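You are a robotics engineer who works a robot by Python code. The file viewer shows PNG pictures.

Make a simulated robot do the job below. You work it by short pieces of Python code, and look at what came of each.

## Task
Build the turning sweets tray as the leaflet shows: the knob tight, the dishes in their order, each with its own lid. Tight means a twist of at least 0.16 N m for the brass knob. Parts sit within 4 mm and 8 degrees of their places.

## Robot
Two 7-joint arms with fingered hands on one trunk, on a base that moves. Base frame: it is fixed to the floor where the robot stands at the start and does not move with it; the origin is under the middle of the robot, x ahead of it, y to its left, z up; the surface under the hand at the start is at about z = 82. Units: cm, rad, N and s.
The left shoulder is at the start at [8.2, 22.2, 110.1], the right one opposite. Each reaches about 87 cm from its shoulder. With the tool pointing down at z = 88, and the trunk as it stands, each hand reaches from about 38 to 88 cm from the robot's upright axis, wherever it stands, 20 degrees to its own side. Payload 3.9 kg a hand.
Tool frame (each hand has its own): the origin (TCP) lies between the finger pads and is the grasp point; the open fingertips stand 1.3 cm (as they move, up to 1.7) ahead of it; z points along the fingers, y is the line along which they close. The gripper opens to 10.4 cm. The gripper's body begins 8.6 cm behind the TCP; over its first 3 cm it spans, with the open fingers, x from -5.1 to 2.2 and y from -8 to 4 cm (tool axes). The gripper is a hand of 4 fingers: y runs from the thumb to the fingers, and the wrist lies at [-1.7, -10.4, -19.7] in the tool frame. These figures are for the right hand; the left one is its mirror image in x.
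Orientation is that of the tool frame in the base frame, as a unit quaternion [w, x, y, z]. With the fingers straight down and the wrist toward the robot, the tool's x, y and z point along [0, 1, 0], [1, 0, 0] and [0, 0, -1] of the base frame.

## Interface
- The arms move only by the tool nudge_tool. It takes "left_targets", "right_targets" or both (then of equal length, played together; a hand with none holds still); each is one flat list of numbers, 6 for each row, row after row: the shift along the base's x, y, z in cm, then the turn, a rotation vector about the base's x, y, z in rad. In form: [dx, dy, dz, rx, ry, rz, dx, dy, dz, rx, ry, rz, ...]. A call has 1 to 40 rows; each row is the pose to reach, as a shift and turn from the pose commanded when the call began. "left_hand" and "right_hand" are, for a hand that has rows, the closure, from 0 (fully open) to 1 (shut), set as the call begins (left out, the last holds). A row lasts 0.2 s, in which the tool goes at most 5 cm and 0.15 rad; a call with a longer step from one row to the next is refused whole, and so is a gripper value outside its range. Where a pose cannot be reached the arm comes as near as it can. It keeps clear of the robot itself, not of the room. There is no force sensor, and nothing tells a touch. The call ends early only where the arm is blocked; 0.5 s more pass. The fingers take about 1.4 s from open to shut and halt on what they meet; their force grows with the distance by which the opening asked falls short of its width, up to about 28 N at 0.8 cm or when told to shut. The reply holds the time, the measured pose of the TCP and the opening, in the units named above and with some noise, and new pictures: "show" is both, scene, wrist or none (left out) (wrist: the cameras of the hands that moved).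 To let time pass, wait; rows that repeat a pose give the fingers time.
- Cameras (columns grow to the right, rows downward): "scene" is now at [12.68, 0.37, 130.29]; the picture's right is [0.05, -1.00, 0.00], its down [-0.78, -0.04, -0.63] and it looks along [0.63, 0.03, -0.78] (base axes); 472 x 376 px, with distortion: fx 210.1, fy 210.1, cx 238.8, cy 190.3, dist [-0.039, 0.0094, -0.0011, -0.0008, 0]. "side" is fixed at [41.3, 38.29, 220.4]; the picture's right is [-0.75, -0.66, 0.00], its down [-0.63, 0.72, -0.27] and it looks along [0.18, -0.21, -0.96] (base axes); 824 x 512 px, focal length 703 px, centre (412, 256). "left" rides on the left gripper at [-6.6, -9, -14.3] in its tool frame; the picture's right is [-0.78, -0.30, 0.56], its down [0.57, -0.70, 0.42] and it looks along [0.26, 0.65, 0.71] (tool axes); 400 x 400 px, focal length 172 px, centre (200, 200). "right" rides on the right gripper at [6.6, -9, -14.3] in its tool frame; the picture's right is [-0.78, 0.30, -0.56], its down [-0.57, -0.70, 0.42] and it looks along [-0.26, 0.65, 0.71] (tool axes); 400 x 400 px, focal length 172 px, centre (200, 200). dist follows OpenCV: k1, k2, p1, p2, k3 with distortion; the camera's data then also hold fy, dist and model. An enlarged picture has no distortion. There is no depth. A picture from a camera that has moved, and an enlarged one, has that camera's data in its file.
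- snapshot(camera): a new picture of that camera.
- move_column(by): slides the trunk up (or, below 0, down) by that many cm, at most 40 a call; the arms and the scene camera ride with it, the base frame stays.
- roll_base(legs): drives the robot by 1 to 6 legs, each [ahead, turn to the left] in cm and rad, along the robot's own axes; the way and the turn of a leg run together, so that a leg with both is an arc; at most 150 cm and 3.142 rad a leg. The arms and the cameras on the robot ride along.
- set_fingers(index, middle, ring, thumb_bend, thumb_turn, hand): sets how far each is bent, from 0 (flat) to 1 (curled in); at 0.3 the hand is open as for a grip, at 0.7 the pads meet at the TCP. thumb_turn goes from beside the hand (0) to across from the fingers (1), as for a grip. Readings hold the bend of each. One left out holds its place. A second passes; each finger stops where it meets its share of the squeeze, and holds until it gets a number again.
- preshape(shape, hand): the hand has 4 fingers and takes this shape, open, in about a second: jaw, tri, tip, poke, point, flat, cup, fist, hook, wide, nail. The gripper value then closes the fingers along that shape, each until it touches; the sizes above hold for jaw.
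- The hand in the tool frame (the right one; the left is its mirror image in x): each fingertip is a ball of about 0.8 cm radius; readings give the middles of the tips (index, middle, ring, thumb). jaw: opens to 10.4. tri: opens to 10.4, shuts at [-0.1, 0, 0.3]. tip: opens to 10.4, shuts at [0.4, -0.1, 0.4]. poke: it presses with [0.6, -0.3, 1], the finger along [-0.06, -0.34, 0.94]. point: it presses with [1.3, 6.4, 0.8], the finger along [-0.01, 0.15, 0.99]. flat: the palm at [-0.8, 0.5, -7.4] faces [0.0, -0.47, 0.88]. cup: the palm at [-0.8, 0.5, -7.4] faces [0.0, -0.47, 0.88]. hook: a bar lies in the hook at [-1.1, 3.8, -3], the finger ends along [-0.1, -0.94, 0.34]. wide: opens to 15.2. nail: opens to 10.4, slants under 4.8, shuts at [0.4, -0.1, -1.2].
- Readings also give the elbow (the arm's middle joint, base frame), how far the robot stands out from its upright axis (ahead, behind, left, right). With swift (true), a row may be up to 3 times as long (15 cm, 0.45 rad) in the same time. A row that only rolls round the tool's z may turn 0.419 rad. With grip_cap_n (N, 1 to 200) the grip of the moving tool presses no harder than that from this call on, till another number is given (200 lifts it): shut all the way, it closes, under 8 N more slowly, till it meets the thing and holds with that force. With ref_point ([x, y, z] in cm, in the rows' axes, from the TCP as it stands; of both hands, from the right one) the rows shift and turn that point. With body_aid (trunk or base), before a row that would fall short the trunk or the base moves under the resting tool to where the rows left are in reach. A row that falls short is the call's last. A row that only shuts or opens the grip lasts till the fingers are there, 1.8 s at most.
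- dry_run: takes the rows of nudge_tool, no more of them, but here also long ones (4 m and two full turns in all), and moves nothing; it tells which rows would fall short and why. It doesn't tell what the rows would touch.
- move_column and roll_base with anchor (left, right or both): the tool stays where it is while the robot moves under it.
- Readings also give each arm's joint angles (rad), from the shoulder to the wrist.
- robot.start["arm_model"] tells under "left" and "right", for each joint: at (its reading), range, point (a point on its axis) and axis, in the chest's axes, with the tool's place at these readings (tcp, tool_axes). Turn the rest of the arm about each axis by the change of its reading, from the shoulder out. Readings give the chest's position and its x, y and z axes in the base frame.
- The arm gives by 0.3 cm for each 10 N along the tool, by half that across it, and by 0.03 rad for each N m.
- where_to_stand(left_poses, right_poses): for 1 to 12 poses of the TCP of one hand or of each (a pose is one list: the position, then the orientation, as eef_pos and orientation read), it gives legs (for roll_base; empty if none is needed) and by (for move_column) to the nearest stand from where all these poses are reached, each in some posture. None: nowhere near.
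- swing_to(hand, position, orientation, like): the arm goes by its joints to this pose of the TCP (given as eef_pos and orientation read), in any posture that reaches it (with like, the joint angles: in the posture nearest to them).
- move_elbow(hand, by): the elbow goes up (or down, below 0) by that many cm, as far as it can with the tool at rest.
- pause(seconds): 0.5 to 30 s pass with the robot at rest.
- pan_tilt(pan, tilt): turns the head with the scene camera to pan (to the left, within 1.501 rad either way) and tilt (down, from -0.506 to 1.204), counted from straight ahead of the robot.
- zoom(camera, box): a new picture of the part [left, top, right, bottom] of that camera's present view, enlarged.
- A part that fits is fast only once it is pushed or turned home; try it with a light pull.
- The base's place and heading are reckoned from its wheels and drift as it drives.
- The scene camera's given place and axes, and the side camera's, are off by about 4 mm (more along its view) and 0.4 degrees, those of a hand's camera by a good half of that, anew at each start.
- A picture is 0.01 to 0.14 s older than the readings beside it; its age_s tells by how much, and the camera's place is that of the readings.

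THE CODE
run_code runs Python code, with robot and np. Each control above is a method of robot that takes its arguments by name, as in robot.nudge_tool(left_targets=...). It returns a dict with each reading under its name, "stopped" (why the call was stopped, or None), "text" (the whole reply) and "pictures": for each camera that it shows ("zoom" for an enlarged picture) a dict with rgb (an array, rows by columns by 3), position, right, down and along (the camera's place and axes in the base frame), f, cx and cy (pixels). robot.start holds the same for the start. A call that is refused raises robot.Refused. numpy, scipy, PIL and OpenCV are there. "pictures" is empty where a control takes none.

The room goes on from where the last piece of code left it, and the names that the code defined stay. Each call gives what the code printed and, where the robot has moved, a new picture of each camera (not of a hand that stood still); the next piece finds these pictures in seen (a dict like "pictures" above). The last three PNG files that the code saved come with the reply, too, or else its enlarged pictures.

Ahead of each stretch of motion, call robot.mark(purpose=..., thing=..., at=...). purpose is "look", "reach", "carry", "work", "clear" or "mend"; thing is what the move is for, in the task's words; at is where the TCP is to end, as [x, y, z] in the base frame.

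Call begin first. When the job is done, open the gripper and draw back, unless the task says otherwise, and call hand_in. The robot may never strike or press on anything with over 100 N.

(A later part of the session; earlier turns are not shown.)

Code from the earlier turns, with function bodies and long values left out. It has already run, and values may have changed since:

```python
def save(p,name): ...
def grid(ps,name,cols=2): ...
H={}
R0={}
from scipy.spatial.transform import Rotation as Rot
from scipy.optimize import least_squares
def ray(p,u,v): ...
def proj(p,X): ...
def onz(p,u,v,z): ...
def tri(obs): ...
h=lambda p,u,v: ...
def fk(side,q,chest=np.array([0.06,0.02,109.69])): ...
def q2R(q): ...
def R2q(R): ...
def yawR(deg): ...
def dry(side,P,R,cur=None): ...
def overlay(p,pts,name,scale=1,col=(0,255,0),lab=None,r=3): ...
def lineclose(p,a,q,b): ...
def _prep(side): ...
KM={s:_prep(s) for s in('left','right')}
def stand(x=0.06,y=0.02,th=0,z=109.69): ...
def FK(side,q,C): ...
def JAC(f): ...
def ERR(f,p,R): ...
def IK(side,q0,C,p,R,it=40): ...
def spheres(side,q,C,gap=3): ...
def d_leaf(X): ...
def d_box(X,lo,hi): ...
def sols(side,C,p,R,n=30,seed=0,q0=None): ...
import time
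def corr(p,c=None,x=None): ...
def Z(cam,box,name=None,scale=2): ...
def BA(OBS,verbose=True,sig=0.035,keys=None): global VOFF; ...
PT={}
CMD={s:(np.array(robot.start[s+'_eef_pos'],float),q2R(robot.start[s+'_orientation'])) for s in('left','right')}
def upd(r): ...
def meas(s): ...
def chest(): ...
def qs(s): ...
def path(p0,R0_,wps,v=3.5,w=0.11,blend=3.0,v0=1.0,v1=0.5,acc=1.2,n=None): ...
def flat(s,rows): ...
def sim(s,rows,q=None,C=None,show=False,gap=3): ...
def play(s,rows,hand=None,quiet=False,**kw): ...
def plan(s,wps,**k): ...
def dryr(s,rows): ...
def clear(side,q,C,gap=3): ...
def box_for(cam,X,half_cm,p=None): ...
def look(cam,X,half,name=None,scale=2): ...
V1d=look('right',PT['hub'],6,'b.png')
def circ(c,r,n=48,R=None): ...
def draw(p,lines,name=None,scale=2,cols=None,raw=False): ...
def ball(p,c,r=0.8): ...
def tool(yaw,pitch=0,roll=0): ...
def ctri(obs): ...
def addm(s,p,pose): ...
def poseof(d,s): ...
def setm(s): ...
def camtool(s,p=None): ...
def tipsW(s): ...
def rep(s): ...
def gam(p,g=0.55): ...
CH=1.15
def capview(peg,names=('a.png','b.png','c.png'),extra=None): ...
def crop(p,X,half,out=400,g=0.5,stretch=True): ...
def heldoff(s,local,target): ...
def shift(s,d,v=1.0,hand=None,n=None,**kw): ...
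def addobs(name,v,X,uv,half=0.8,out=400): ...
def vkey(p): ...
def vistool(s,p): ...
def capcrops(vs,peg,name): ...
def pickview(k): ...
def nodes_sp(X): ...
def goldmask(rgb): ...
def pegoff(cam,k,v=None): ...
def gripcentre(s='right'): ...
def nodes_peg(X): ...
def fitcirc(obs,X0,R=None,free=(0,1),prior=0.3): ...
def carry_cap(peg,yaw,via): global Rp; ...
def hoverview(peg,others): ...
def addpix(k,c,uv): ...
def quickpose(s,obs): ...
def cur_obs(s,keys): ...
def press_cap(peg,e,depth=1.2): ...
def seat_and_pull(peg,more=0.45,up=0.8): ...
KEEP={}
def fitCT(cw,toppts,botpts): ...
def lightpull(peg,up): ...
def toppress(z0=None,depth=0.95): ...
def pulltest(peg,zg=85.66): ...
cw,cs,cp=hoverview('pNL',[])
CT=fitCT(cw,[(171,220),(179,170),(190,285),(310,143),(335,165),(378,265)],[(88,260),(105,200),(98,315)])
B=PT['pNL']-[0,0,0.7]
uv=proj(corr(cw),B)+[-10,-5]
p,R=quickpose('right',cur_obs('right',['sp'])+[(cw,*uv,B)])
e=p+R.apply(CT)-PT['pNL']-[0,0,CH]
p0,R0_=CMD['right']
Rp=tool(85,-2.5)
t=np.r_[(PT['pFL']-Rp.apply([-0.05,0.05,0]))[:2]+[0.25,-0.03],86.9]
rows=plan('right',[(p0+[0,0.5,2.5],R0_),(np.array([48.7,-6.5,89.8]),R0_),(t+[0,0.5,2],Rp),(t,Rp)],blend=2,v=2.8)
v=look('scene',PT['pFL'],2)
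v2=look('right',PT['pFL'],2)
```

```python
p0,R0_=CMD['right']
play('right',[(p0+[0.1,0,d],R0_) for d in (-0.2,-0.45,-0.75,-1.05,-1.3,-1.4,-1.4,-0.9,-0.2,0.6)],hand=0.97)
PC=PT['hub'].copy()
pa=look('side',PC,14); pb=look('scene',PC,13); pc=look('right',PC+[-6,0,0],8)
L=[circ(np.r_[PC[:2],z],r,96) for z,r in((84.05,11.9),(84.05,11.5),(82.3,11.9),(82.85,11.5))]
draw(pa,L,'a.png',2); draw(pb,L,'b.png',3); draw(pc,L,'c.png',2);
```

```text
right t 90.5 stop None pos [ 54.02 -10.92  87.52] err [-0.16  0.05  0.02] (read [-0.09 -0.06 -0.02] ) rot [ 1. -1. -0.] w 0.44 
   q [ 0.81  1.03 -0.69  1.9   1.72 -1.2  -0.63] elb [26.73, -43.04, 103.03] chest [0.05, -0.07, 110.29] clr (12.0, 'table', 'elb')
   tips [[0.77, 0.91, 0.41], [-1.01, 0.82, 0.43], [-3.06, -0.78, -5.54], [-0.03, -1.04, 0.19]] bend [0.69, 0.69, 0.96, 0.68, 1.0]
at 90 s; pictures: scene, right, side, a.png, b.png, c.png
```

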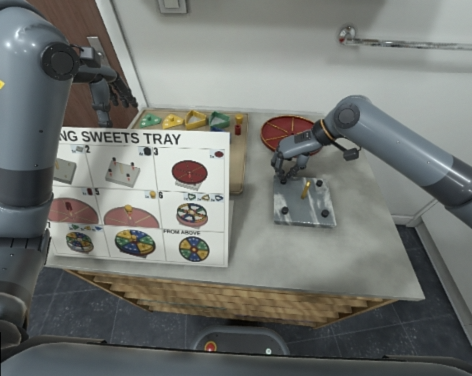

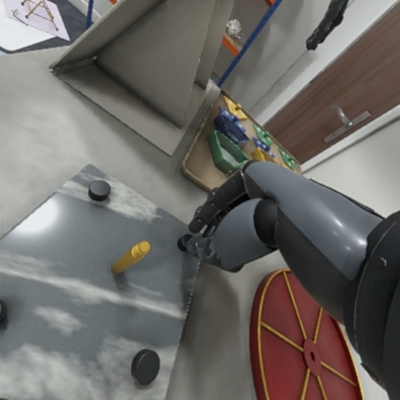

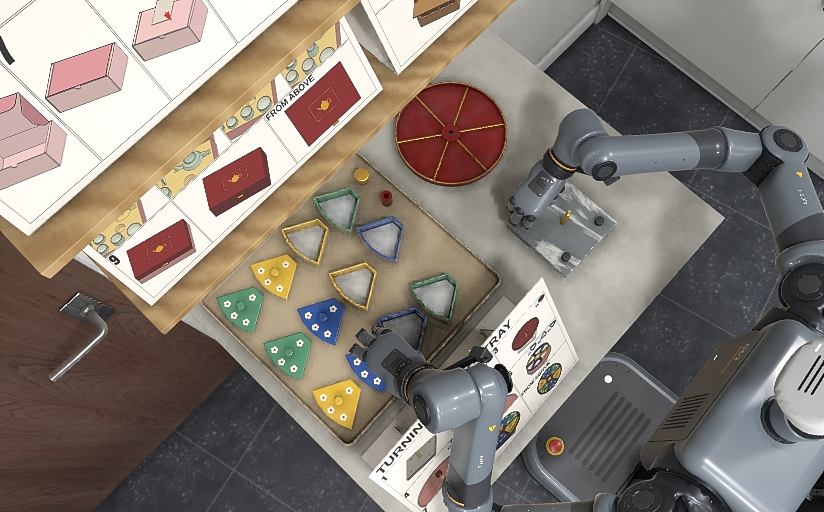

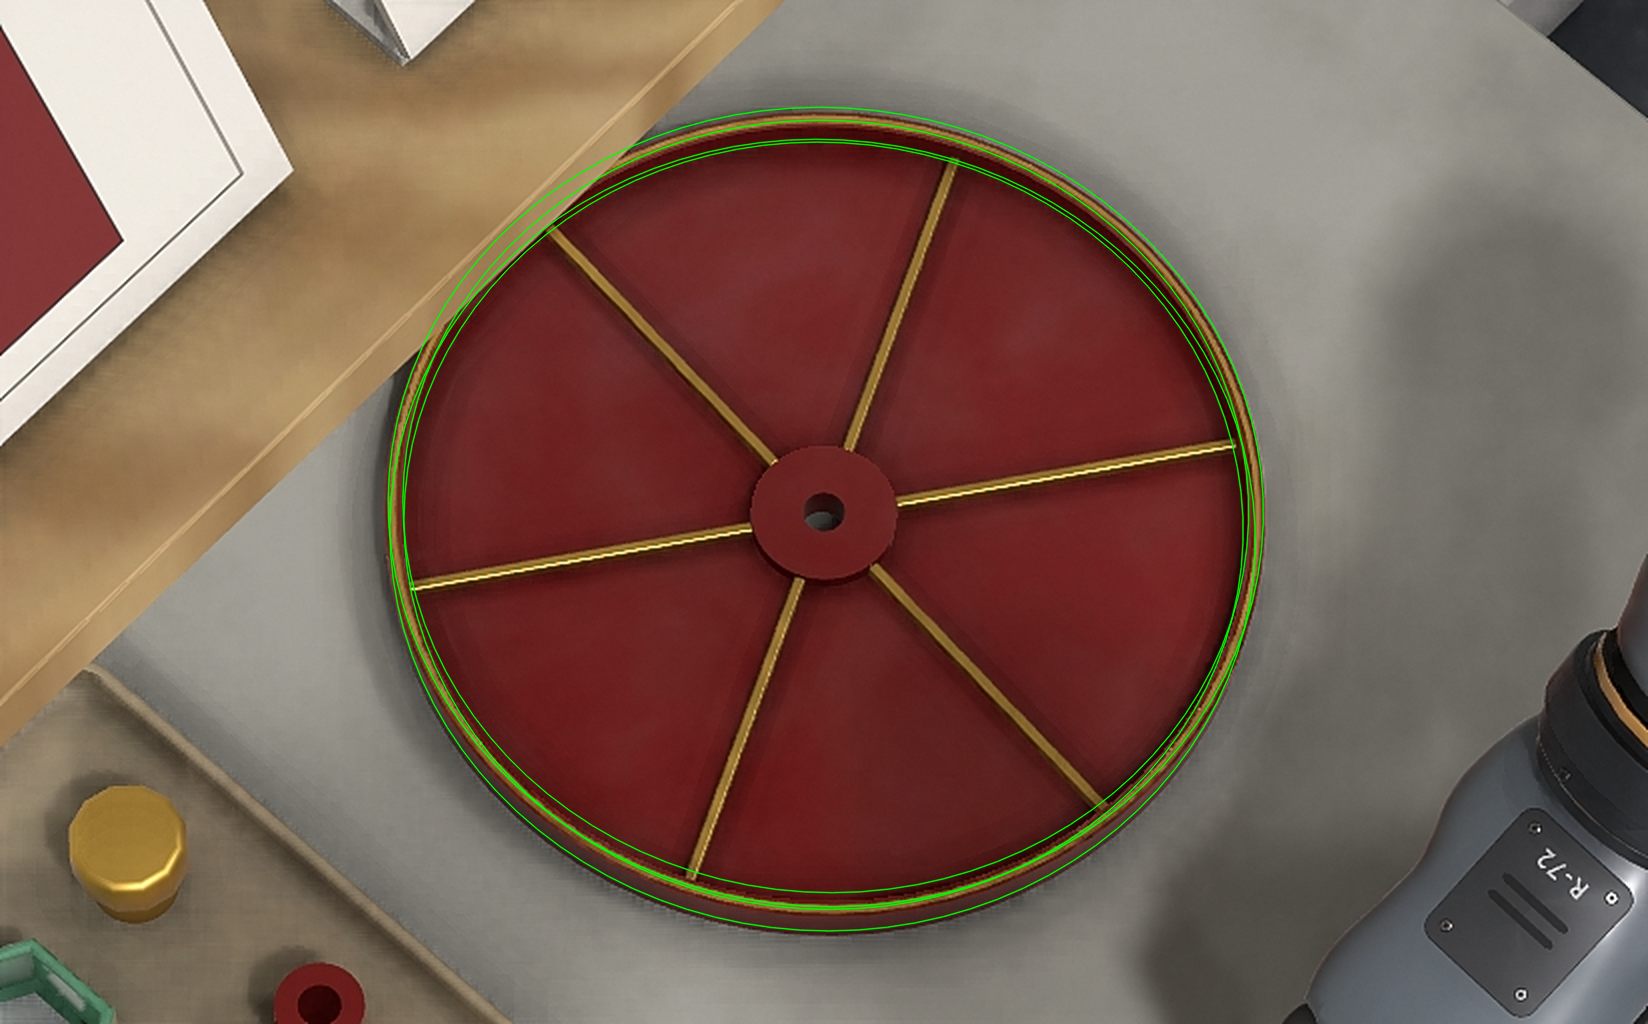

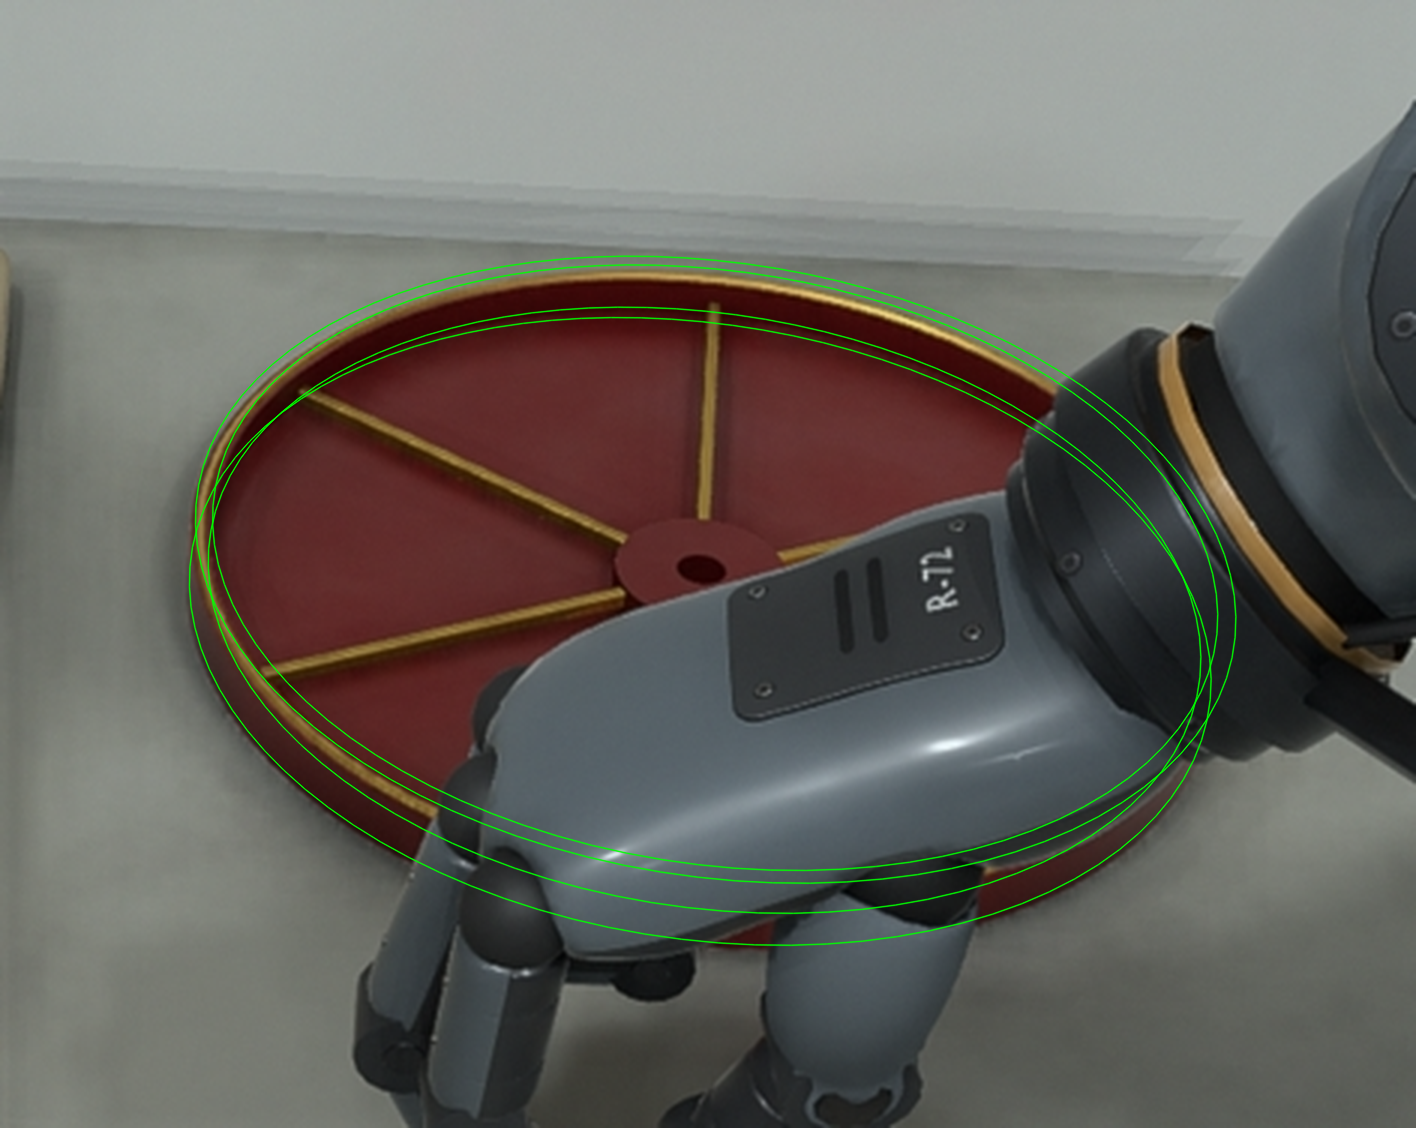

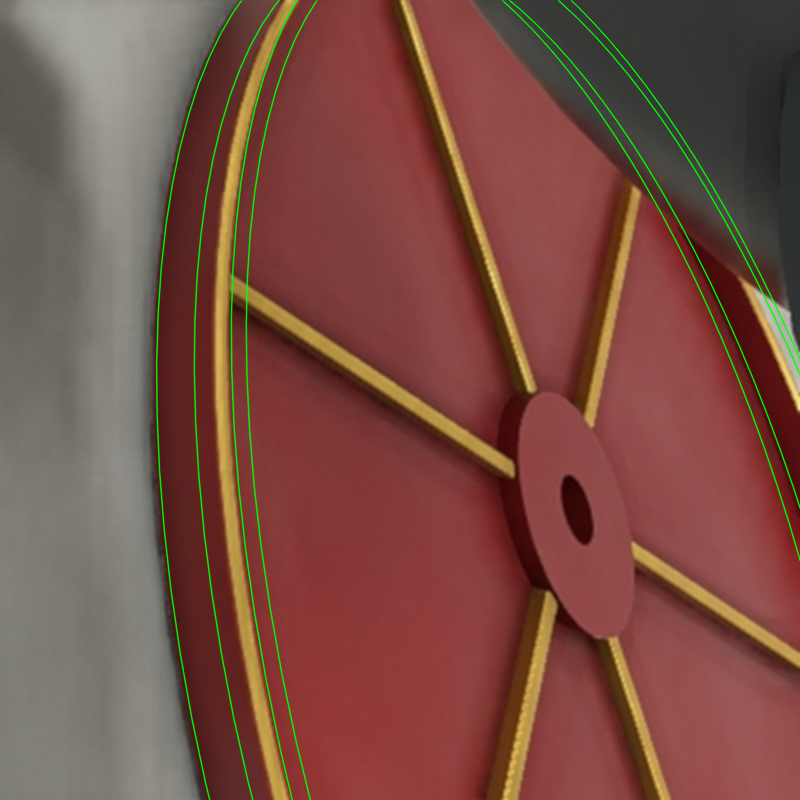

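```python
def rimpts(p,c,r,z,R=None,n=120,win=0.55):
    """gold-line crossings near the model ring: returns image points"""
    q=corr(p); x=p['rgb'].astype(float); g=np.clip((x[...,1]-x[...,2])/(x[...,0]+25),0,1)*(x[...,0]>x[...,1]*1.05)*(x[...,1]>0.5*x[...,0]); out=[]
    A=circ(np.r_[c[:2],z],r,n,R); uv=proj(q,A); zc=(A-q['position'])@q['along']
    from scipy.ndimage import map_coordinates
    for i in range(1,n):
        t=uv[i+1]-uv[i-1]; t/=np.linalg.norm(t); nn=np.array([-t[1],t[0]]); w=win*p['f']/zc[i]; s=np.linspace(-w,w,41); P=uv[i]+s[:,None]*nn
        if zc[i]<1 or P.min()<1 or P[:,0].max()>x.shape[1]-2 or P[:,1].max()>x.shape[0]-2: continue
        val=map_coordinates(g,[P[:,1]-.5,P[:,0]-.5],order=1)
        if val.max()<0.2 or val[[0,-1]].max()>0.5*val.max(): continue
        wv=np.clip(val-0.5*val.max(),0,None); out.append(uv[i]+(wv@s/wv.sum())*nn)
    return np.array(out)
def fitrim(views,c,r,z,tilt=False,fixr=False,R0_=None):
    R0_=R0_ or Rot.identity()
    for it in range(2):
        obs=[(corr(p),rimpts(p,c,r,z,R0_)) for p in views]
        def res(x):
            R=Rot.from_rotvec([x[4],x[5],0])*R0_; A=circ(np.r_[x[:2],x[2]],x[3],360,R); e=[]
            for q,P in obs:
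                if len(P)==0: continue
                uv=proj(q,A); zc=(A-q['position'])@q['along']; d=P[:,None]-uv[None,:-1]; j=np.linalg.norm(d,axis=2).argmin(1)
                t=uv[j+1]-uv[j]; t/=np.linalg.norm(t,axis=1)[:,None]; dd=P-uv[j]; e.append((dd[:,0]*t[:,1]-dd[:,1]*t[:,0])*zc[j]/q['f']/0.05)
            return np.r_[np.concatenate(e),x[4:]/(0.1 if tilt else 1e-5),(x[3]-r)/(1e-3 if fixr else 1)]
        s=least_squares(res,np.r_[c[:2],z,r,0,0],loss='soft_l1',x_scale=[1,1,1,1,.1,.1]); x=s.x; c=x[:2]; z=x[2]; R0_=Rot.from_rotvec([x[4],x[5],0])*R0_
        if not fixr: r=x[3]
    print('rim',x[:4],'tilt deg',np.degrees(R0_.as_rotvec()),'n',[len(P) for _,P in obs],'rms',round(np.sqrt(np.mean(s.fun[:-3]**2))*0.05,3))
    return np.r_[c,z],r,R0_
RC,RR,_=fitrim([pa,pb,pc,H['plat'],R0['plat']],PC,11.7,83.8)
L=[circ(np.r_[RC[:2],z],r,200) for z,r in((RC[2],RR),(82.25,11.9),(82.82,11.5),(83.25,1.95),(82.82,1.95),(83.25,.55))]
grid([draw(crop(pc,np.r_[RC[:2],83]+[-11,-4,0],3,500,0.6),L,scale=1),draw(crop(H['plat'],np.r_[RC[:2],83]+[11,-3,0],3,500,0.6),L,scale=1),draw(crop(H['plat'],np.r_[RC[:2],83]+[-11,3,0],3,500,0.6),L,scale=1),draw(crop(V1d,np.r_[RC[:2],83],3,500,0.6),L,scale=1),draw(crop(pa,np.r_[RC[:2],83]+[6,-10,0],3,500,0.6),L,scale=1),draw(crop(pc,np.r_[RC[:2],83],3,500,0.6),L,scale=1)],'a.png',3)
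```

```text
rim [ 78.94 -16.73  83.63  11.78] tilt deg [-0.  0.  0.] n [101, 63, 23, 115, 116] rms 0.027
at 90 s; pictures: a.png
```

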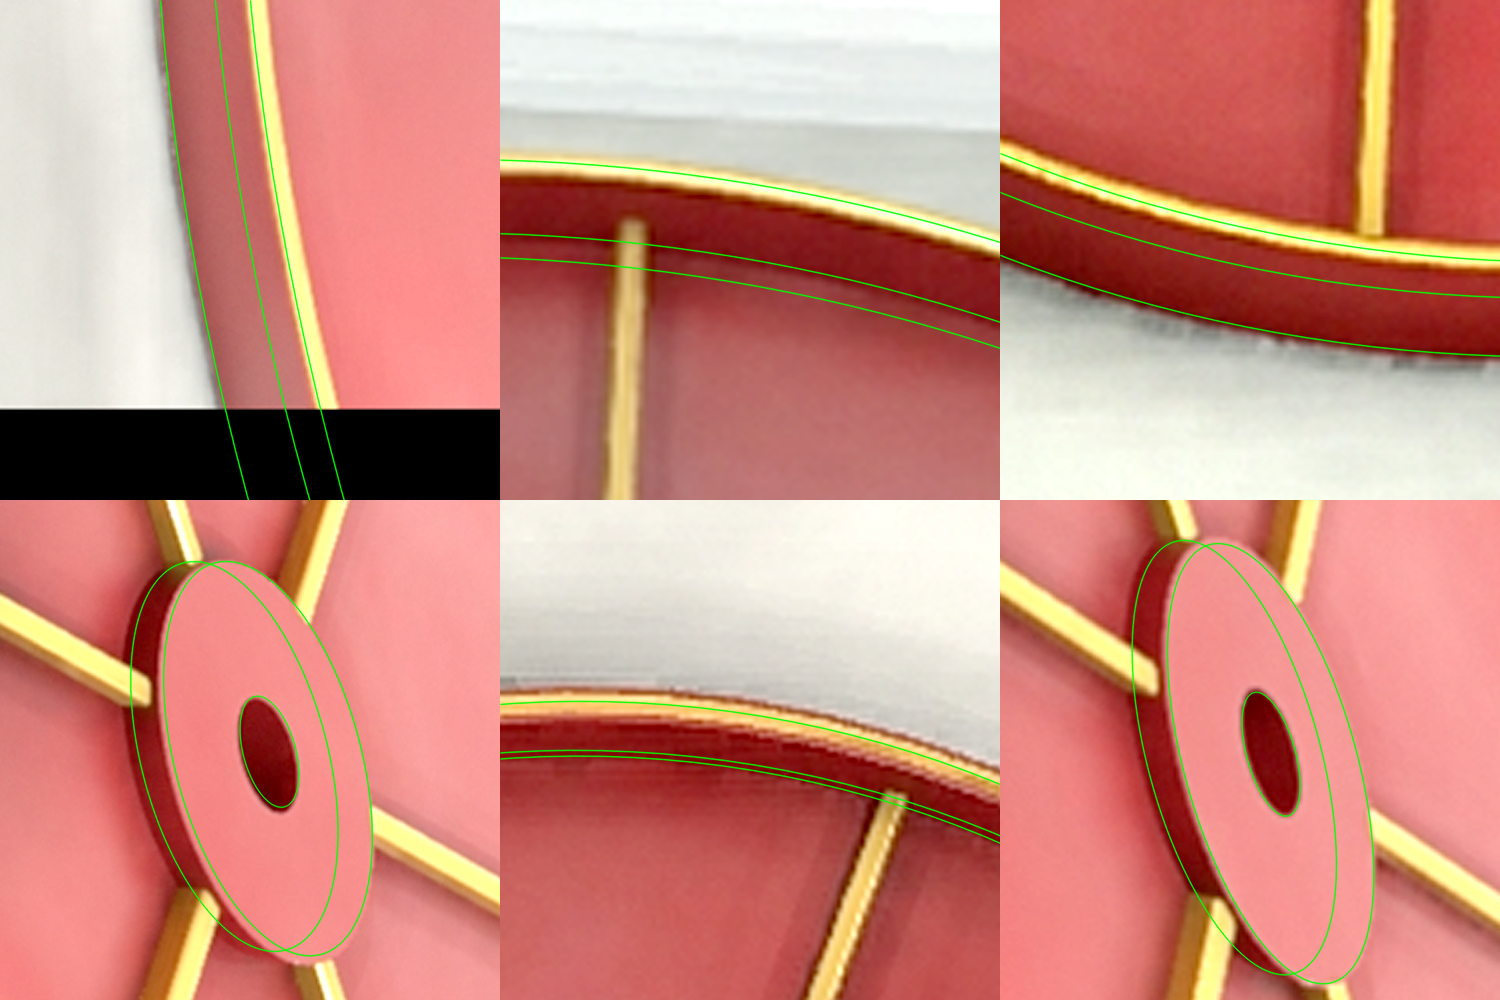

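```python
ks=KEEP['stand']
def d_tri(X,y):
    # solid triangular props behind the leaflet, in a plane y=const
    A=np.array([29,83.]);B=np.array([48.5,82.5]);Cc=np.array([41.5,105.]); P=X[:,[0,2]]
    def seg(a,b): t=np.clip((P-a)@(b-a)/((b-a)@(b-a)),0,1); return np.linalg.norm(P-a-t[:,None]*(b-a),axis=1)
    cr=lambda a,b:(b[0]-a[0])*(P[:,1]-a[1])-(b[1]-a[1])*(P[:,0]-a[0])
    ins=(cr(A,B)>0)&(cr(B,Cc)>0)&(cr(Cc,A)>0); d=np.where(ins,0,np.minimum(seg(B,Cc),np.minimum(seg(A,B),seg(Cc,A))))
    return np.hypot(d,X[:,1]-y)
def clear(side,q,C,gap=3):
    X,r,N=spheres(side,q,C,gap); Xs=X.copy(); Xs[:,0]-=0.042*X[:,1]
    big=np.array([n not in('fing','thumb','hand') for n in N])
    D={'leaf':d_leaf(X)-r,'prop':np.minimum(d_tri(X,10),d_tri(X,38))-r,'shelf':d_box(Xs,[72.2,-60,131.3],[95,52,200])-r,'wall':91.5-Xs[:,0]-r,'table':np.where(big,d_box(Xs,[25,-41,0],[95,49,85])-r,99)}
    k=min(D,key=lambda k:D[k].min()); i=D[k].argmin()
    return round(float(D[k][i]),1),k,N[i]
def swivel(side,q,C,sign,step=0.08,n=60):
    """postures along the self-motion from q"""
    f=FK(side,q,C); p,R=f['p'],f['R']; out=[]; prev=None; m=KM[side]
    for k in range(n):
        f=FK(side,q,C); nv=np.linalg.svd(JAC(f))[2][-1]
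        if prev is None:
            dz=FK(side,q+1e-3*nv,C)['P'][3][2]-f['P'][3][2]; nv=nv*np.sign(dz)*sign
        elif nv@prev<0: nv=-nv
        prev=nv; q2,e=IK(side,q+step*nv,C,p,R)
        if e>0.1 or np.linalg.norm(q2-q)<0.3*step: break
        q=q2; out.append(q)
    return out
def lim(side,q): m=KM[side]; return float(np.minimum(q-m['lo'],m['hi']-q).min())
def rimpose(phi,c,pitch=-8):
    R=tool(phi+180,pitch); a=np.radians(phi); return np.array([c[0]+11.78*np.cos(a),c[1]+11.78*np.sin(a),c[2]+0.3]),R
def carry_poses(phi,psi,bulge=0):
    c0=np.r_[RC[:2],83.6]; c1=np.r_[PT['sp'][:2],86.9]; out=[]
    for t,z in [(0,83.6),(0,87),(0.15,91),(0.3,93),(0.45,93.5),(0.6,93.5),(0.75,93.5),(0.9,93.5),(1,93.5),(1,90),(1,86.9)]:
        c=c0+(c1-c0)*t; c[2]=z; c[1]-=bulge*np.sin(np.pi*t); out.append(rimpose(phi+psi*t,c))
    return out
def evalarm(side,C,poses,n=6):
    ss=sols(side,C,*poses[0],n=n)
    if not ss: return None
    q0=ss[0]; cand=[q0]+swivel(side,q0,C,1,0.25,10)+swivel(side,q0,C,-1,0.25,6); best=None
    for q in cand:
        qq=q; cl=99; lm=9; ok=True
        for p,R in poses:
            qq,e=IK(side,qq,C,p,R)
            if e>0.1: ok=False; break
            cl=min(cl,clear(side,qq,C)[0]); lm=min(lm,lim(side,qq))
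        if ok:
            sc=min(cl,7)+min(lm,0.3)*10
            if best is None or sc>best[0]: best=(round(sc,1),cl,round(lm,2),q,FK(side,q,C)['P'][3])
    return best
t0=time.time()
for x0,y0,th,z in [(0,0,0,110),(2.5,0,0,110),(2.5,0,0,118),(2.5,0,0,124),(1,0,-10,118),(2,-20,0,112),(2,-20,0,120)]:
    C=stand(x0,y0,th,z); print('stand',x0,y0,th,z)
    for s,phis in(('left',(125,141,157)),('right',(-115,-100,-85))):
        for phi in phis:
            b=evalarm(s,C,carry_poses(phi,15,2)); print('  ',s,phi,b and (b[1],b[2],b[3],b[4]))
print(time.time()-t0)
```

```text
stand 0 0 0 110
   left 125 (-3.8, 0.17, array([ 1.01, -0.04, -0.23,  0.96,  0.65, -1.15, -0.46]), array([33.21, 15.72, 96.58]))
   left 141 (-1.3, 0.04, array([ 1.9 ,  0.37, -2.31,  1.31,  1.07, -0.08,  1.41]), array([ 37.01,  19.25, 119.76]))
   left 157 (-0.9, 0.18, array([ 1.95,  0.29, -2.28,  1.37,  0.97, -0.37,  1.79]), array([ 36.44,  16.47, 120.53]))
   right -115 (10.4, 0.38, array([ 1.23,  0.61, -0.55,  0.42,  1.66, -1.34, -1.28]), array([ 36.18, -30.87, 106.74]))
   right -100 None
   right -85 None
stand 2.5 0 0 110
   left 125 (-2.9, 0.02, array([ 1.55,  0.56, -1.65,  1.26,  1.72, -0.45,  0.03]), array([ 40.25,  26.24, 112.49]))
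   left 141 (-1.7, 0.02, array([ 1.89,  0.46, -2.25,  1.42,  0.81, -0.15,  1.59]), array([ 39.51,  21.56, 120.12]))
   left 157 (0.7, 0.14, array([ 2.03,  0.29, -2.35,  1.47,  0.83, -0.35,  2.01]), array([ 38.14,  15.98, 122.67]))
   right -115 (10.4, 0.39, array([ 0.99,  0.77, -0.53,  0.9 ,  1.67, -1.3 , -1.06]), array([ 34.79, -36.82, 102.58]))
   right -100 None
   right -85 None
stand 2.5 0 0 118
   left 125 (-3.7, 0.19, array([ 0.85, -0.07, -0.27,  0.99,  0.6 , -1.05, -0.51]), array([ 32.87,  15.86, 100.54]))
   left 141 (-1.4, 0.08, array([ 1.52,  0.45, -1.95,  1.3 ,  0.77, -0.31,  1.28]), array([ 40.45,  24.02, 118.  ]))
   left 157 (1.3, 0.2, array([ 1.78,  0.25, -2.28,  1.33,  0.66, -0.42,  2.02]), array([ 40.07,  16.98, 123.12]))
   right -115 (10.4, 0.41, array([ 1.  ,  0.64, -0.55,  0.65,  1.68, -1.23, -1.26]), array([ 35.97, -33.66, 109.11]))
   right -100 None
   right -85 None
stand 2.5 0 0 124
   left 125 (-3.7, 0.25, array([ 0.87, -0.02, -0.43,  0.82,  0.76, -0.86, -0.55]), array([ 33.46,  16.72, 106.99]))
   left 141 (-1.4, 0.19, array([ 1.37,  0.36, -1.93,  1.12,  0.65, -0.27,  1.29]), array([ 39.76,  22.75, 118.85]))
   left 157 (1.7, 0.27, array([ 1.62,  0.17, -2.3 ,  1.16,  0.55, -0.41,  2.07]), array([ 40.  ,  16.26, 123.74]))
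   right -115 None
   right -100 None
   right -85 None
stand 1 0 -10 118
   left 125 (-2.8, 0.02, array([ 1.4 ,  0.72, -1.75,  1.31,  1.57, -0.28,  0.15]), array([ 42.13,  25.36, 117.52]))
   left 141 (-3.8, 0.23, array([ 0.58, -0.03, -0.25,  1.33,  0.21, -1.08, -0.07]), array([29.37, 14.13, 95.27]))
   left 157 (1.8, 0.11, array([ 1.75,  0.5 , -2.32,  1.46,  0.53, -0.47,  2.12]), array([ 42.29,  17.18, 124.41]))
   right -115 None
   right -100 None
   right -85 None
stand 2 -20 0 112
   left 125 None
   left 141 None
   left 157 None
   right -115 (10.4, 0.22, array([ 1.56,  0.67, -1.76,  0.97,  2.62, -0.68, -1.02]), array([ 39.03, -49.38, 115.42]))
   right -100 None
   right -85 None
stand 2 -20 0 120
   left 125 None
   left 141 None
   left 157 (4.9, 0.02, array([ 0.46, -0.38,  0.15,  1.47, -0.11, -1.12, -0.4 ]), array([22.6 , -9.16, 96.68]))
   right -115 (10.4, 0.26, array([ 1.38,  0.53, -1.65,  0.76,  2.56, -0.69, -1.14]), array([ 39.26, -47.08, 117.32]))
   right -100 None
   right -85 None
20.111552000045776
at 90 s; pictures: none, as the robot has not moved
```

```python
def track(side,q,C,poses,sub=2):
    cl=(99,); lm=9; prev=None; Q=[]
    for k,(p,R) in enumerate(poses):
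        q,e=IK(side,q,C,p,R)
        if e>0.1: return None,k,None,None
        c=clear(side,q,C); l=lim(side,q); Q.append(q)
        if c[0]<cl[0]: cl=c+(k,)
        lm=min(lm,l)
    return Q,cl,round(lm,2),None
def evalarm(side,C,poses,n=5):
    ss=sols(side,C,*poses[0],n=n)
    if not ss: return 'no pick'
    q0=ss[0]; cand=[q0]+swivel(side,q0,C,1,0.35,8)+swivel(side,q0,C,-1,0.35,6); best=None; fk_=[]
    for q in cand:
        Q,cl,lm,_=track(side,q,C,poses)
        if Q is None: fk_.append(cl); continue
        sc=min(cl[0],7)+min(lm,0.3)*15
        if best is None or sc>best[0]: best=(round(sc,1),cl,lm,q,FK(side,q,C)['P'][3],Q[-1])
    return best or 'fails at %s'%max(fk_)
t0=time.time()
for x0,y0,th,z in [(2,-14,0,118),(2,-22,0,112),(2,-30,0,112),(2,-30,0,122),(1,-22,-10,115),(1,-30,-10,115),(1,-22,10,115),(1,-32,10,115)]:
    C=stand(x0,y0,th,z); print('stand',x0,y0,th,z)
    for s,phis in(('left',(128,150)),('right',(-115,-105))):
        for phi in phis:
            for psi in ((0,30) if s=='left' else (15,)):
                b=evalarm(s,C,carry_poses(phi,psi,3)); print('  ',s,phi,psi,b)
print(time.time()-t0)
```

```text
stand 2 -14 0 118
   left 128 0 fails at 8
   left 128 30 (2.8, (2.5, 'leaf', 'wrist', 4), 0.02, array([ 0.86, -0.32,  0.55,  1.14,  0.14, -1.35, -1.  ]), array([ 30.73,  -2.52, 100.67]), array([-0.75, -0.25, -0.93,  2.41, -0.54, -1.16, -0.2 ]))
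   left 150 0 fails at 8
   left 150 30 (3.7, (3.4, 'table', 'fore', 2), 0.02, array([ 0.53, -0.37,  0.1 ,  1.41, -0.05, -1.16, -0.41]), array([24.08, -3.3 , 95.59]), array([-0.43, -0.02, -1.1 ,  2.21, -0.92, -1.39,  0.7 ]))
   right -115 15 (10.4, (10.4, 'table', 'cam', 0), 0.23, array([ 0.89,  0.39, -0.35,  0.92,  1.25, -1.19, -0.96]), array([ 34.8 , -42.42, 103.99]), array([ 0.09,  0.66, -0.21,  2.21,  1.28, -1.43, -0.7 ]))
   right -105 15 no pick
stand 2 -22 0 112
   left 128 0 fails at 7
   left 128 30 fails at 7
   left 150 0 fails at 7
   left 150 30 fails at 8
   right -115 15 (10.3, (10.4, 'table', 'cam', 0), 0.22, array([ 1.55,  0.64, -1.72,  0.98,  2.55, -0.66, -0.96]), array([ 39.23, -50.65, 115.04]), array([ 2.01,  1.22, -2.15,  2.26,  2.41, -0.22, -0.79]))
   right -105 15 (11.5, (8.8, 'wall', 'fing', 0), 0.33, array([ 1.31,  0.33, -0.78,  0.47,  1.75, -1.17, -1.16]), array([ 39.48, -44.34, 107.86]), array([ 0.74,  1.1 , -0.77,  2.15,  1.71, -1.01, -0.59]))
stand 2 -30 0 112
   left 128 0 fails at 8
   left 128 30 fails at 6
   left 150 0 fails at 6
   left 150 30 fails at 6
   right -115 15 (11.1, (9.0, 'table', 'fore', 10), 0.27, array([ 1.02,  0.15, -0.38,  0.93,  1.01, -1.16, -0.68]), array([ 36.42, -50.47,  99.44]), array([ 0.35,  0.31, -0.49,  2.2 ,  0.92, -1.54, -0.36]))
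   right -105 15 no pick
stand 2 -30 0 122
   left 128 0 (-1.0, (-1.3, 'leaf', 'wrist', 6), 0.02, array([ 0.65,  0.35, -0.03,  1.1 ,  0.97, -1.22, -0.91]), array([ 29.99,  -0.24, 102.49]), array([-0.28,  0.01,  0.18,  2.38,  0.77, -1.68, -0.89]))
   left 128 30 fails at 7
   left 150 0 fails at 7
   left 150 30 fails at 7
   right -115 15 (11.5, (10.4, 'table', 'cam', 0), 0.33, array([ 1.33,  0.22, -1.46,  0.49,  2.29, -0.71, -1.03]), array([ 38.81, -48.65, 115.78]), array([ 1.9 ,  0.72, -2.23,  2.07,  2.35,  0.14, -0.62]))
   right -105 15 no pick
stand 1 -22 -10 115
   left 128 0 (-1.7, (-2.0, 'leaf', 'fore', 0), 0.02, array([ 1.02,  1.22, -1.23,  1.53,  1.8 , -0.54, -0.4 ]), array([ 34.58,  17.91, 113.14]), array([ 1.07,  2.05, -1.82,  2.42, -0.9 ,  0.08,  2.14]))
   left 128 30 fails at 6
   left 150 0 fails at 6
   left 150 30 fails at 7
   right -115 15 no pick
   right -105 15 no pick
stand 1 -30 -10 115
   left 128 0 (-1.9, (-2.2, 'leaf', 'wrist', 10), 0.02, array([ 1.03, -0.05,  1.17,  1.24, -0.03, -1.67, -1.37]), array([ 37.26, -17.09, 100.96]), array([ 1.8 , -0.19,  2.27,  2.27, -0.92, -1.92, -2.47]))
   left 128 30 fails at 7
   left 150 0 fails at 7
   left 150 30 fails at 6
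   right -115 15 no pick
   right -105 15 no pick
stand 1 -22 10 115
   left 128 0 (-1.0, (-1.3, 'leaf', 'wrist', 6), 0.02, array([ 0.95, -0.05,  0.12,  0.91,  0.59, -1.29, -0.88]), array([ 30.13,   0.13, 100.13]), array([-0.06, -0.11, -0.22,  2.38,  0.49, -1.79, -0.66]))
   left 128 30 fails at 8
   left 150 0 fails at 8
   left 150 30 (2.6, (2.3, 'table', 'fore', 3), 0.02, array([ 0.69, -0.33,  0.11,  1.28,  0.08, -1.22, -0.49]), array([24.35, -6.73, 95.  ]), array([-0.36, -0.02, -1.03,  2.35, -0.71, -1.43,  0.44]))
   right -115 15 (8.8, (10.4, 'table', 'cam', 0), 0.12, array([ 1.5 ,  0.89, -1.81,  1.13,  2.64, -0.56, -1.03]), array([ 41.17, -51.11, 118.48]), array([ 2.03,  1.41, -2.37,  2.34,  2.3 , -0.14, -0.79]))
   right -105 15 (10.9, (8.8, 'wall', 'fing', 0), 0.26, array([ 0.96,  0.55, -0.46,  0.87,  1.46, -1.21, -1.02]), array([ 39.46, -47.47, 104.2 ]), array([ 0.22,  0.92, -0.29,  2.21,  1.48, -1.26, -0.62]))
stand 1 -32 10 115
   left 128 0 (0.3, (-1.2, 'leaf', 'wrist', 6), 0.1, array([ 0.96,  0.28, -0.17,  0.85,  1.05, -1.24, -0.92]), array([ 30.1 ,  -1.23, 101.96]), array([-0.04,  0.36,  0.03,  2.35,  1.  , -1.64, -0.58]))
   left 128 30 fails at 7
   left 150 0 fails at 8
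   left 150 30 fails at 8
   right -115 15 (10.0, (10.4, 'table', 'cam', 0), 0.2, array([ 0.84,  0.3 , -0.32,  1.1 ,  0.98, -1.14, -0.62]), array([ 37.05, -52.22,  99.02]), array([ 0.2 ,  0.42, -0.42,  2.25,  0.88, -1.45, -0.35]))
   right -105 15 (11.5, (8.8, 'wall', 'fing', 0), 0.33, array([ 1.4 ,  0.52, -1.49,  0.64,  2.42, -0.85, -1.1 ]), array([ 42.5 , -51.61, 113.11]), array([ 1.8 ,  1.14, -2.01,  2.14,  2.22, -0.23, -0.67]))
30.89020848274231
at 90 s; pictures: none, as the robot has not moved
```

```python
def carry_poses(phi,psi,bulge=0,c0=None,zt=93.5,pitch=-8):
    c0=np.r_[RC[:2],83.6] if c0 is None else np.r_[c0,83.6]; c1=np.r_[PT['sp'][:2],86.9]; out=[]
    for t,z in [(0,83.6),(0,87),(0.1,91),(0.25,zt),(0.4,zt),(0.55,zt),(0.7,zt),(0.85,zt),(1,zt),(1,90),(1,86.9)]:
        c=c0+(c1-c0)*t; c[2]=z; c[1]-=bulge*np.sin(np.pi*t); out.append(rimpose(phi+psi*t,c,pitch))
    return out
t0=time.time()
for z in (112,122,132):
    C=stand(0,0,0,z); print('z',z)
    for c0 in ([69.5,-18],[69.3,-24]):
        for phi,psi in((130,20),(145,0),(145,15),(160,0)):
            b=evalarm('left',C,carry_poses(phi,psi,2,c0),n=8); print('  L',c0,phi,psi,b)
        for phi,psi in((-95,15),(-80,15),(-70,0)):
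            b=evalarm('right',C,carry_poses(phi,psi,2,c0)); print('  R',c0,phi,psi,b if isinstance(b,str) else b[:4])
print(time.time()-t0)
```

```text
z 112
  L [69.5, -18] 130 20 (-1.0, (-3.7, 'leaf', 'fore', 2), 0.18, array([ 0.64,  0.02, -0.5 ,  1.53,  0.46, -1.24, -0.1 ]), array([26.66, 19.28, 90.12]), array([ 0.22,  0.1 , -1.07,  2.25, -0.22, -1.62,  0.6 ]))
  L [69.5, -18] 145 0 (-0.6, (-3.7, 'leaf', 'fore', 0), 0.21, array([ 0.55, -0.1 , -0.57,  1.57,  0.1 , -1.26,  0.2 ]), array([23.76, 16.13, 88.6 ]), array([ 0.14,  0.05, -0.99,  2.27, -0.19, -1.57,  0.4 ]))
  L [69.5, -18] 145 15 (-0.7, (-1.0, 'leaf', 'fore', 0), 0.02, array([ 0.46, -0.38, -0.36,  1.52, -0.11, -1.26, -0.05]), array([20.08,  9.47, 89.12]), array([ 0.03, -0.14, -1.12,  2.11, -0.55, -1.61,  0.56]))
  L [69.5, -18] 160 0 (0.3, (-0.0, 'table', 'fore', 0), 0.02, array([ 0.45, -0.38, -0.53,  1.45, -0.35, -1.26,  0.37]), array([19.51,  9.12, 89.02]), array([ 0.07, -0.11, -1.13,  2.12, -0.52, -1.63,  0.6 ]))
  R [69.5, -18] -95 15 no pick
  R [69.5, -18] -80 15 no pick
  R [69.5, -18] -70 0 no pick
  L [69.3, -24] 130 20 (-0.6, (-1.2, 'leaf', 'fore', 3), 0.04, array([ 1.84,  0.41, -2.18,  1.45,  0.64, -0.13,  1.61]), array([ 37.39,  20.4 , 120.49]), array([ 2.09,  0.58, -2.14,  2.4 ,  0.45, -0.97,  2.29]))
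  L [69.3, -24] 145 0 (0.2, (-0.1, 'table', 'fore', 0), 0.02, array([ 0.57, -0.38, -0.46,  1.36, -0.12, -1.2 ,  0.12]), array([21.95,  8.79, 90.57]), array([ 0.  , -0.09, -0.97,  2.24, -0.29, -1.55,  0.23]))
  L [69.3, -24] 145 15 (0.2, (-0.1, 'table', 'fore', 0), 0.02, array([ 0.57, -0.38, -0.46,  1.36, -0.12, -1.2 ,  0.12]), array([21.95,  8.79, 90.57]), array([ 0.07, -0.11, -1.13,  2.12, -0.52, -1.64,  0.6 ]))
  L [69.3, -24] 160 0 (2.3, (1.1, 'leaf', 'fore', 0), 0.08, array([ 2.04,  0.14, -2.21,  1.52,  0.91, -0.6 ,  2.08]), array([ 34.73,  11.37, 123.36]), array([ 2.31,  0.37, -2.13,  2.36,  0.68, -0.98,  2.55]))
  R [69.3, -24] -95 15 no pick
  R [69.3, -24] -80 15 no pick
  R [69.3, -24] -70 0 no pick
z 122
  L [69.5, -18] 130 20 (0.7, (-3.8, 'prop', 'fore', 0), 0.3, array([ 0.64,  0.18, -0.75,  1.38,  0.57, -0.91,  0.  ]), array([ 26.9 ,  23.29, 100.16]), array([ 0.16,  0.27, -1.15,  2.1 , -0.27, -1.31,  0.75]))
  L [69.5, -18] 145 0 (1.9, (-1.9, 'leaf', 'fore', 0), 0.25, array([ 0.44, -0.12, -0.6 ,  1.38,  0.04, -1.  ,  0.17]), array([21.01, 16.09, 97.01]), array([-0.1 ,  0.08, -0.99,  2.1 , -0.28, -1.23,  0.33]))
  L [69.5, -18] 145 15 (1.4, (1.1, 'leaf', 'fore', 0), 0.02, array([ 0.35, -0.38, -0.35,  1.34, -0.13, -1.  , -0.1 ]), array([17.88,  9.88, 97.88]), array([-0.26, -0.12, -1.07,  1.95, -0.68, -1.23,  0.53]))
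  L [69.5, -18] 160 0 (4.5, (4.2, 'leaf', 'fore', 0), 0.02, array([ 0.34, -0.38, -0.52,  1.27, -0.43, -0.99,  0.41]), array([17.18,  9.52, 97.79]), array([-0.19, -0.07, -1.09,  1.96, -0.64, -1.27,  0.59]))
  R [69.5, -18] -95 15 no pick
  R [69.5, -18] -80 15 no pick
  R [69.5, -18] -70 0 no pick
  L [69.3, -24] 130 20 (1.4, (-1.2, 'leaf', 'fore', 3), 0.17, array([ 1.53,  0.31, -2.09,  1.23,  0.45, -0.16,  1.58]), array([ 37.91,  20.42, 120.76]), array([ 1.64,  0.5 , -2.13,  2.21,  0.2 , -1.12,  2.17]))
  L [69.3, -24] 145 0 (3.2, (2.9, 'leaf', 'fore', 0), 0.02, array([ 0.47, -0.38, -0.47,  1.17, -0.16, -0.94,  0.12]), array([20.11,  9.22, 99.27]), array([-0.23, -0.05, -0.94,  2.08, -0.34, -1.2 ,  0.16]))
  L [69.3, -24] 145 15 (3.2, (2.9, 'leaf', 'fore', 0), 0.02, array([ 0.47, -0.38, -0.47,  1.17, -0.16, -0.94,  0.12]), array([20.11,  9.22, 99.27]), array([-0.2 , -0.08, -1.09,  1.96, -0.64, -1.26,  0.58]))
  L [69.3, -24] 160 0 (5.1, (4.8, 'leaf', 'fore', 0), 0.02, array([ 0.51, -0.38, -0.64,  1.06, -0.4 , -0.98,  0.65]), array([20.44,  8.67, 99.76]), array([-0.11, -0.01, -1.11,  1.97, -0.59, -1.31,  0.67]))
  R [69.3, -24] -95 15 no pick
  R [69.3, -24] -80 15 no pick
  R [69.3, -24] -70 0 no pick
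z 132
  L [69.5, -18] 130 20 (1.4, (-3.1, 'leaf', 'fore', 0), 0.41, array([ 1.14,  0.34, -1.84,  1.07,  0.48, -0.15,  1.1 ]), array([ 34.89,  24.17, 120.43]), array([ 0.9 ,  0.52, -1.83,  1.91, -0.13, -1.12,  1.7 ]))
  L [69.5, -18] 145 0 (3.2, (-0.5, 'leaf', 'fore', 0), 0.25, array([ 0.43, -0.15, -0.6 ,  1.08,  0.  , -0.71,  0.17]), array([ 20.49,  15.16, 106.99]), array([-0.23,  0.05, -0.93,  1.86, -0.34, -0.91,  0.28]))
  L [69.5, -18] 145 15 (2.6, (-1.9, 'leaf', 'fore', 0), 0.39, array([ 0.5 , -0.01, -0.81,  1.1 ,  0.09, -0.69,  0.39]), array([ 22.73,  18.43, 107.49]), array([-0.07,  0.1 , -1.14,  1.75, -0.61, -1.08,  0.91]))
  L [69.5, -18] 160 0 (5.9, (1.4, 'leaf', 'fore', 0), 0.3, array([ 0.5 , -0.1 , -0.89,  1.01, -0.26, -0.78,  0.89]), array([ 22.02,  15.69, 107.66]), array([ 0.  ,  0.15, -1.18,  1.75, -0.57, -1.12,  0.98]))
  R [69.5, -18] -95 15 no pick
  R [69.5, -18] -80 15 no pick
  R [69.5, -18] -70 0 no pick
  L [69.3, -24] 130 20 (2.2, (-2.1, 'leaf', 'fore', 0), 0.29, array([ 0.69, -0.11, -0.74,  0.85,  0.5 , -0.62, -0.12]), array([ 26.39,  14.82, 110.93]), array([-0.15,  0.12, -1.02,  1.83, -0.45, -0.96,  0.56]))
  L [69.3, -24] 145 0 (4.8, (2.5, 'leaf', 'fore', 0), 0.15, array([ 0.56, -0.25, -0.67,  0.85, -0.08, -0.63,  0.36]), array([ 22.56,  11.72, 109.4 ]), array([-0.2 ,  0.09, -0.95,  1.86, -0.33, -0.92,  0.33]))
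  L [69.3, -24] 145 15 (4.8, (4.5, 'leaf', 'fore', 0), 0.02, array([ 0.51, -0.38, -0.44,  0.81, -0.2 , -0.62,  0.18]), array([ 21.02,   9.08, 109.84]), array([-0.37, -0.14, -0.97,  1.71, -0.76, -0.9 ,  0.6 ]))
  L [69.3, -24] 160 0 (6.8, (6.5, 'leaf', 'fore', 0), 0.02, array([ 0.57, -0.38, -0.68,  0.67, -0.5 , -0.68,  0.9 ]), array([ 21.62,   8.33, 110.65]), array([-0.25, -0.03, -1.03,  1.72, -0.7 , -0.98,  0.72]))
  R [69.3, -24] -95 15 no pick
  R [69.3, -24] -80 15 no pick
  R [69.3, -24] -70 0 no pick
16.42482089996338
at 90 s; pictures: none, as the robot has not moved
```

```python
def bestpick(side,C,pose,n=6):
    ss=sols(side,C,*pose,n=n)
    if not ss: return None
    q0=ss[0]; cand=[q0]+swivel(side,q0,C,1,0.3,8)+swivel(side,q0,C,-1,0.3,6)
    sc=[(min(clear(side,q,C)[0],7)+min(lim(side,q),0.35)*15,k) for k,q in enumerate(cand)]; q=cand[max(sc)[1]]
    return q,clear(side,q,C),round(lim(side,q),2),FK(side,q,C)['P'][3]
t0=time.time(); c0=np.r_[RC[:2],83.6]
for x0,y0,th,z in [(2,-22,0,110),(2,-30,0,110),(2,-30,0,118),(2,-38,0,112),(1,-30,10,112),(1,-38,10,112),(0,-38,20,112),(1,-30,-10,112)]:
    C=stand(x0,y0,th,z); print('stand',x0,y0,th,z)
    for s,phis in(('left',(126,140,155)),('right',(-113,-103,-93,-84))):
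        for phi in phis:
            b=bestpick(s,C,rimpose(phi,c0))
            if b: print('  ',s,phi,*b)
print(time.time()-t0)
```

```text
stand 2 -22 0 110
   left 126 [ 0.98 -0.2   0.68  1.23  0.16 -1.62 -1.06] (4.0, 'table', 'fore') 0.2 [33.8  -8.01 95.19]
   left 140 [ 1.66  1.05 -1.99  1.68  1.44 -0.22  0.45] (-1.6, 'leaf', 'fore') 0.58 [ 34.    16.37 118.27]
   left 155 [ 1.34  1.08 -1.61  1.81  0.78 -0.59  1.07] (-3.0, 'leaf', 'fore') 0.71 [ 32.99  18.83 111.87]
   right -113 [ 0.99  0.29 -0.31  1.01  1.12 -1.29 -0.78] (8.0, 'table', 'elb') 0.69 [ 36.41 -46.92  97.66]
stand 2 -30 0 110
   left 126 [ 1.03 -0.07  0.83  1.15  0.16 -1.68 -1.19] (5.4, 'table', 'fore') 0.32 [ 35.6  -12.42  96.56]
   left 140 [ 0.86 -0.23  0.68  1.45  0.09 -1.61 -0.94] (1.4, 'table', 'fore') 0.17 [ 31.76 -15.89  92.49]
   left 155 [ 1.34  1.25 -1.66  1.82  0.9  -0.46  0.91] (-2.8, 'leaf', 'fore') 0.69 [ 29.7   13.99 113.59]
   right -113 [ 1.07 -0.01 -0.04  0.85  0.75 -1.3  -0.82] (8.1, 'table', 'fore') 0.39 [ 36.38 -46.56  98.39]
stand 2 -30 0 118
   left 126 [ 0.89 -0.01  0.69  1.04  0.33 -1.52 -1.21] (8.1, 'leaf', 'fore') 0.39 [ 33.85 -10.02 101.44]
   left 140 [ 0.61 -0.05  0.37  1.39  0.38 -1.4  -0.82] (4.1, 'table', 'fore') 0.35 [ 28.26 -10.18  95.74]
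   left 155 [ 0.39  0.34 -0.23  1.62  0.5  -1.12 -0.07] (1.9, 'leaf', 'fore') 0.74 [23.42  0.26 93.77]
   right -113 [ 1.09 -0.03 -0.02  0.6   0.78 -1.13 -0.98] (10.2, 'wall', 'fing') 0.37 [ 36.4  -45.8  106.77]
stand 2 -38 0 112
   left 126 [ 1.    0.15  0.79  0.98  0.32 -1.66 -1.26] (7.5, 'table', 'fore') 0.34 [ 36.15 -14.07  98.97]
   left 140 [ 0.92 -0.1   0.86  1.33  0.12 -1.63 -1.1 ] (4.5, 'table', 'fore') 0.3 [ 33.7  -20.2   95.64]
   left 155 [ 0.42  0.63 -0.19  1.69  0.78 -1.16 -0.06] (0.9, 'table', 'fore') 0.82 [23.74 -0.34 91.83]
   right -113 [ 1.27 -0.   -0.47  0.54  1.13 -1.01 -0.76] (10.2, 'wall', 'fing') 0.4 [ 37.68 -52.05 105.13]
stand 1 -30 10 112
   left 126 [ 1.2  -0.08  0.78  0.71  0.18 -1.45 -1.21] (6.9, 'leaf', 'fore') 0.32 [ 33.16  -8.17 103.08]
   left 140 [ 0.97 -0.28  0.6   1.15  0.11 -1.44 -0.94] (5.6, 'table', 'fore') 0.12 [ 29.24 -12.98  96.95]
   left 155 [ 0.67  0.3  -0.41  1.49  0.58 -1.15 -0.01] (-0.0, 'leaf', 'fore') 0.7 [24.12  1.82 92.01]
   right -113 [ 0.86  0.26 -0.15  1.11  0.91 -1.29 -0.7 ] (8.1, 'table', 'elb') 0.66 [ 37.22 -49.36  96.3 ]
   right -103 [ 1.17  0.08  0.42  0.61  0.55 -1.41 -1.18] (8.5, 'wall', 'fing') 0.48 [ 40.01 -43.09 103.42]
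stand 1 -38 10 112
   left 126 [ 1.23  0.21  0.5   0.44  0.54 -1.39 -1.26] (6.4, 'leaf', 'fore') 0.4 [ 33.54  -8.96 106.21]
   left 140 [ 1.04 -0.14  0.75  1.05  0.13 -1.48 -1.07] (7.4, 'table', 'fore') 0.26 [ 31.02 -16.96  98.67]
   left 155 [ 0.68  0.53 -0.44  1.48  0.82 -1.08 -0.07] (2.0, 'leaf', 'fore') 0.93 [23.03 -0.3  94.49]
   right -113 [ 1.01 -0.05  0.14  0.89  0.54 -1.27 -0.79] (9.1, 'table', 'fore') 0.35 [ 36.83 -48.46  98.72]
stand 0 -38 20 112
   left 140 [ 1.17 -0.03  0.28  0.63  0.52 -1.24 -0.94] (7.8, 'leaf', 'fore') 0.37 [ 27.76 -10.63 102.88]
   left 155 [ 0.88  0.23 -0.45  1.17  0.77 -1.07 -0.23] (5.2, 'table', 'fore') 0.63 [22.42 -4.58 96.31]
   right -113 [ 0.81  0.2   0.04  1.15  0.7  -1.32 -0.66] (7.6, 'table', 'elb') 0.6 [ 37.88 -50.37  94.89]
   right -103 [ 1.06  0.12  0.41  0.78  0.54 -1.41 -1.05] (8.5, 'wall', 'fing') 0.52 [ 40.31 -46.25 100.62]
stand 1 -30 -10 112
   left 126 [ 0.96  0.02  0.98  1.26  0.14 -1.74 -1.25] (5.8, 'table', 'fore') 0.27 [ 37.1  -14.91  96.87]
   left 140 [ 0.82 -0.15  0.86  1.55  0.08 -1.65 -1.02] (2.2, 'table', 'fore') 0.25 [ 33.07 -18.41  93.29]
   left 155 [ 1.14  1.48 -1.57  1.9   0.77 -0.41  1.  ] (-2.8, 'leaf', 'fore') 0.62 [ 30.32  13.72 115.21]
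8.112386703491211
at 90 s; pictures: none, as the robot has not moved
```

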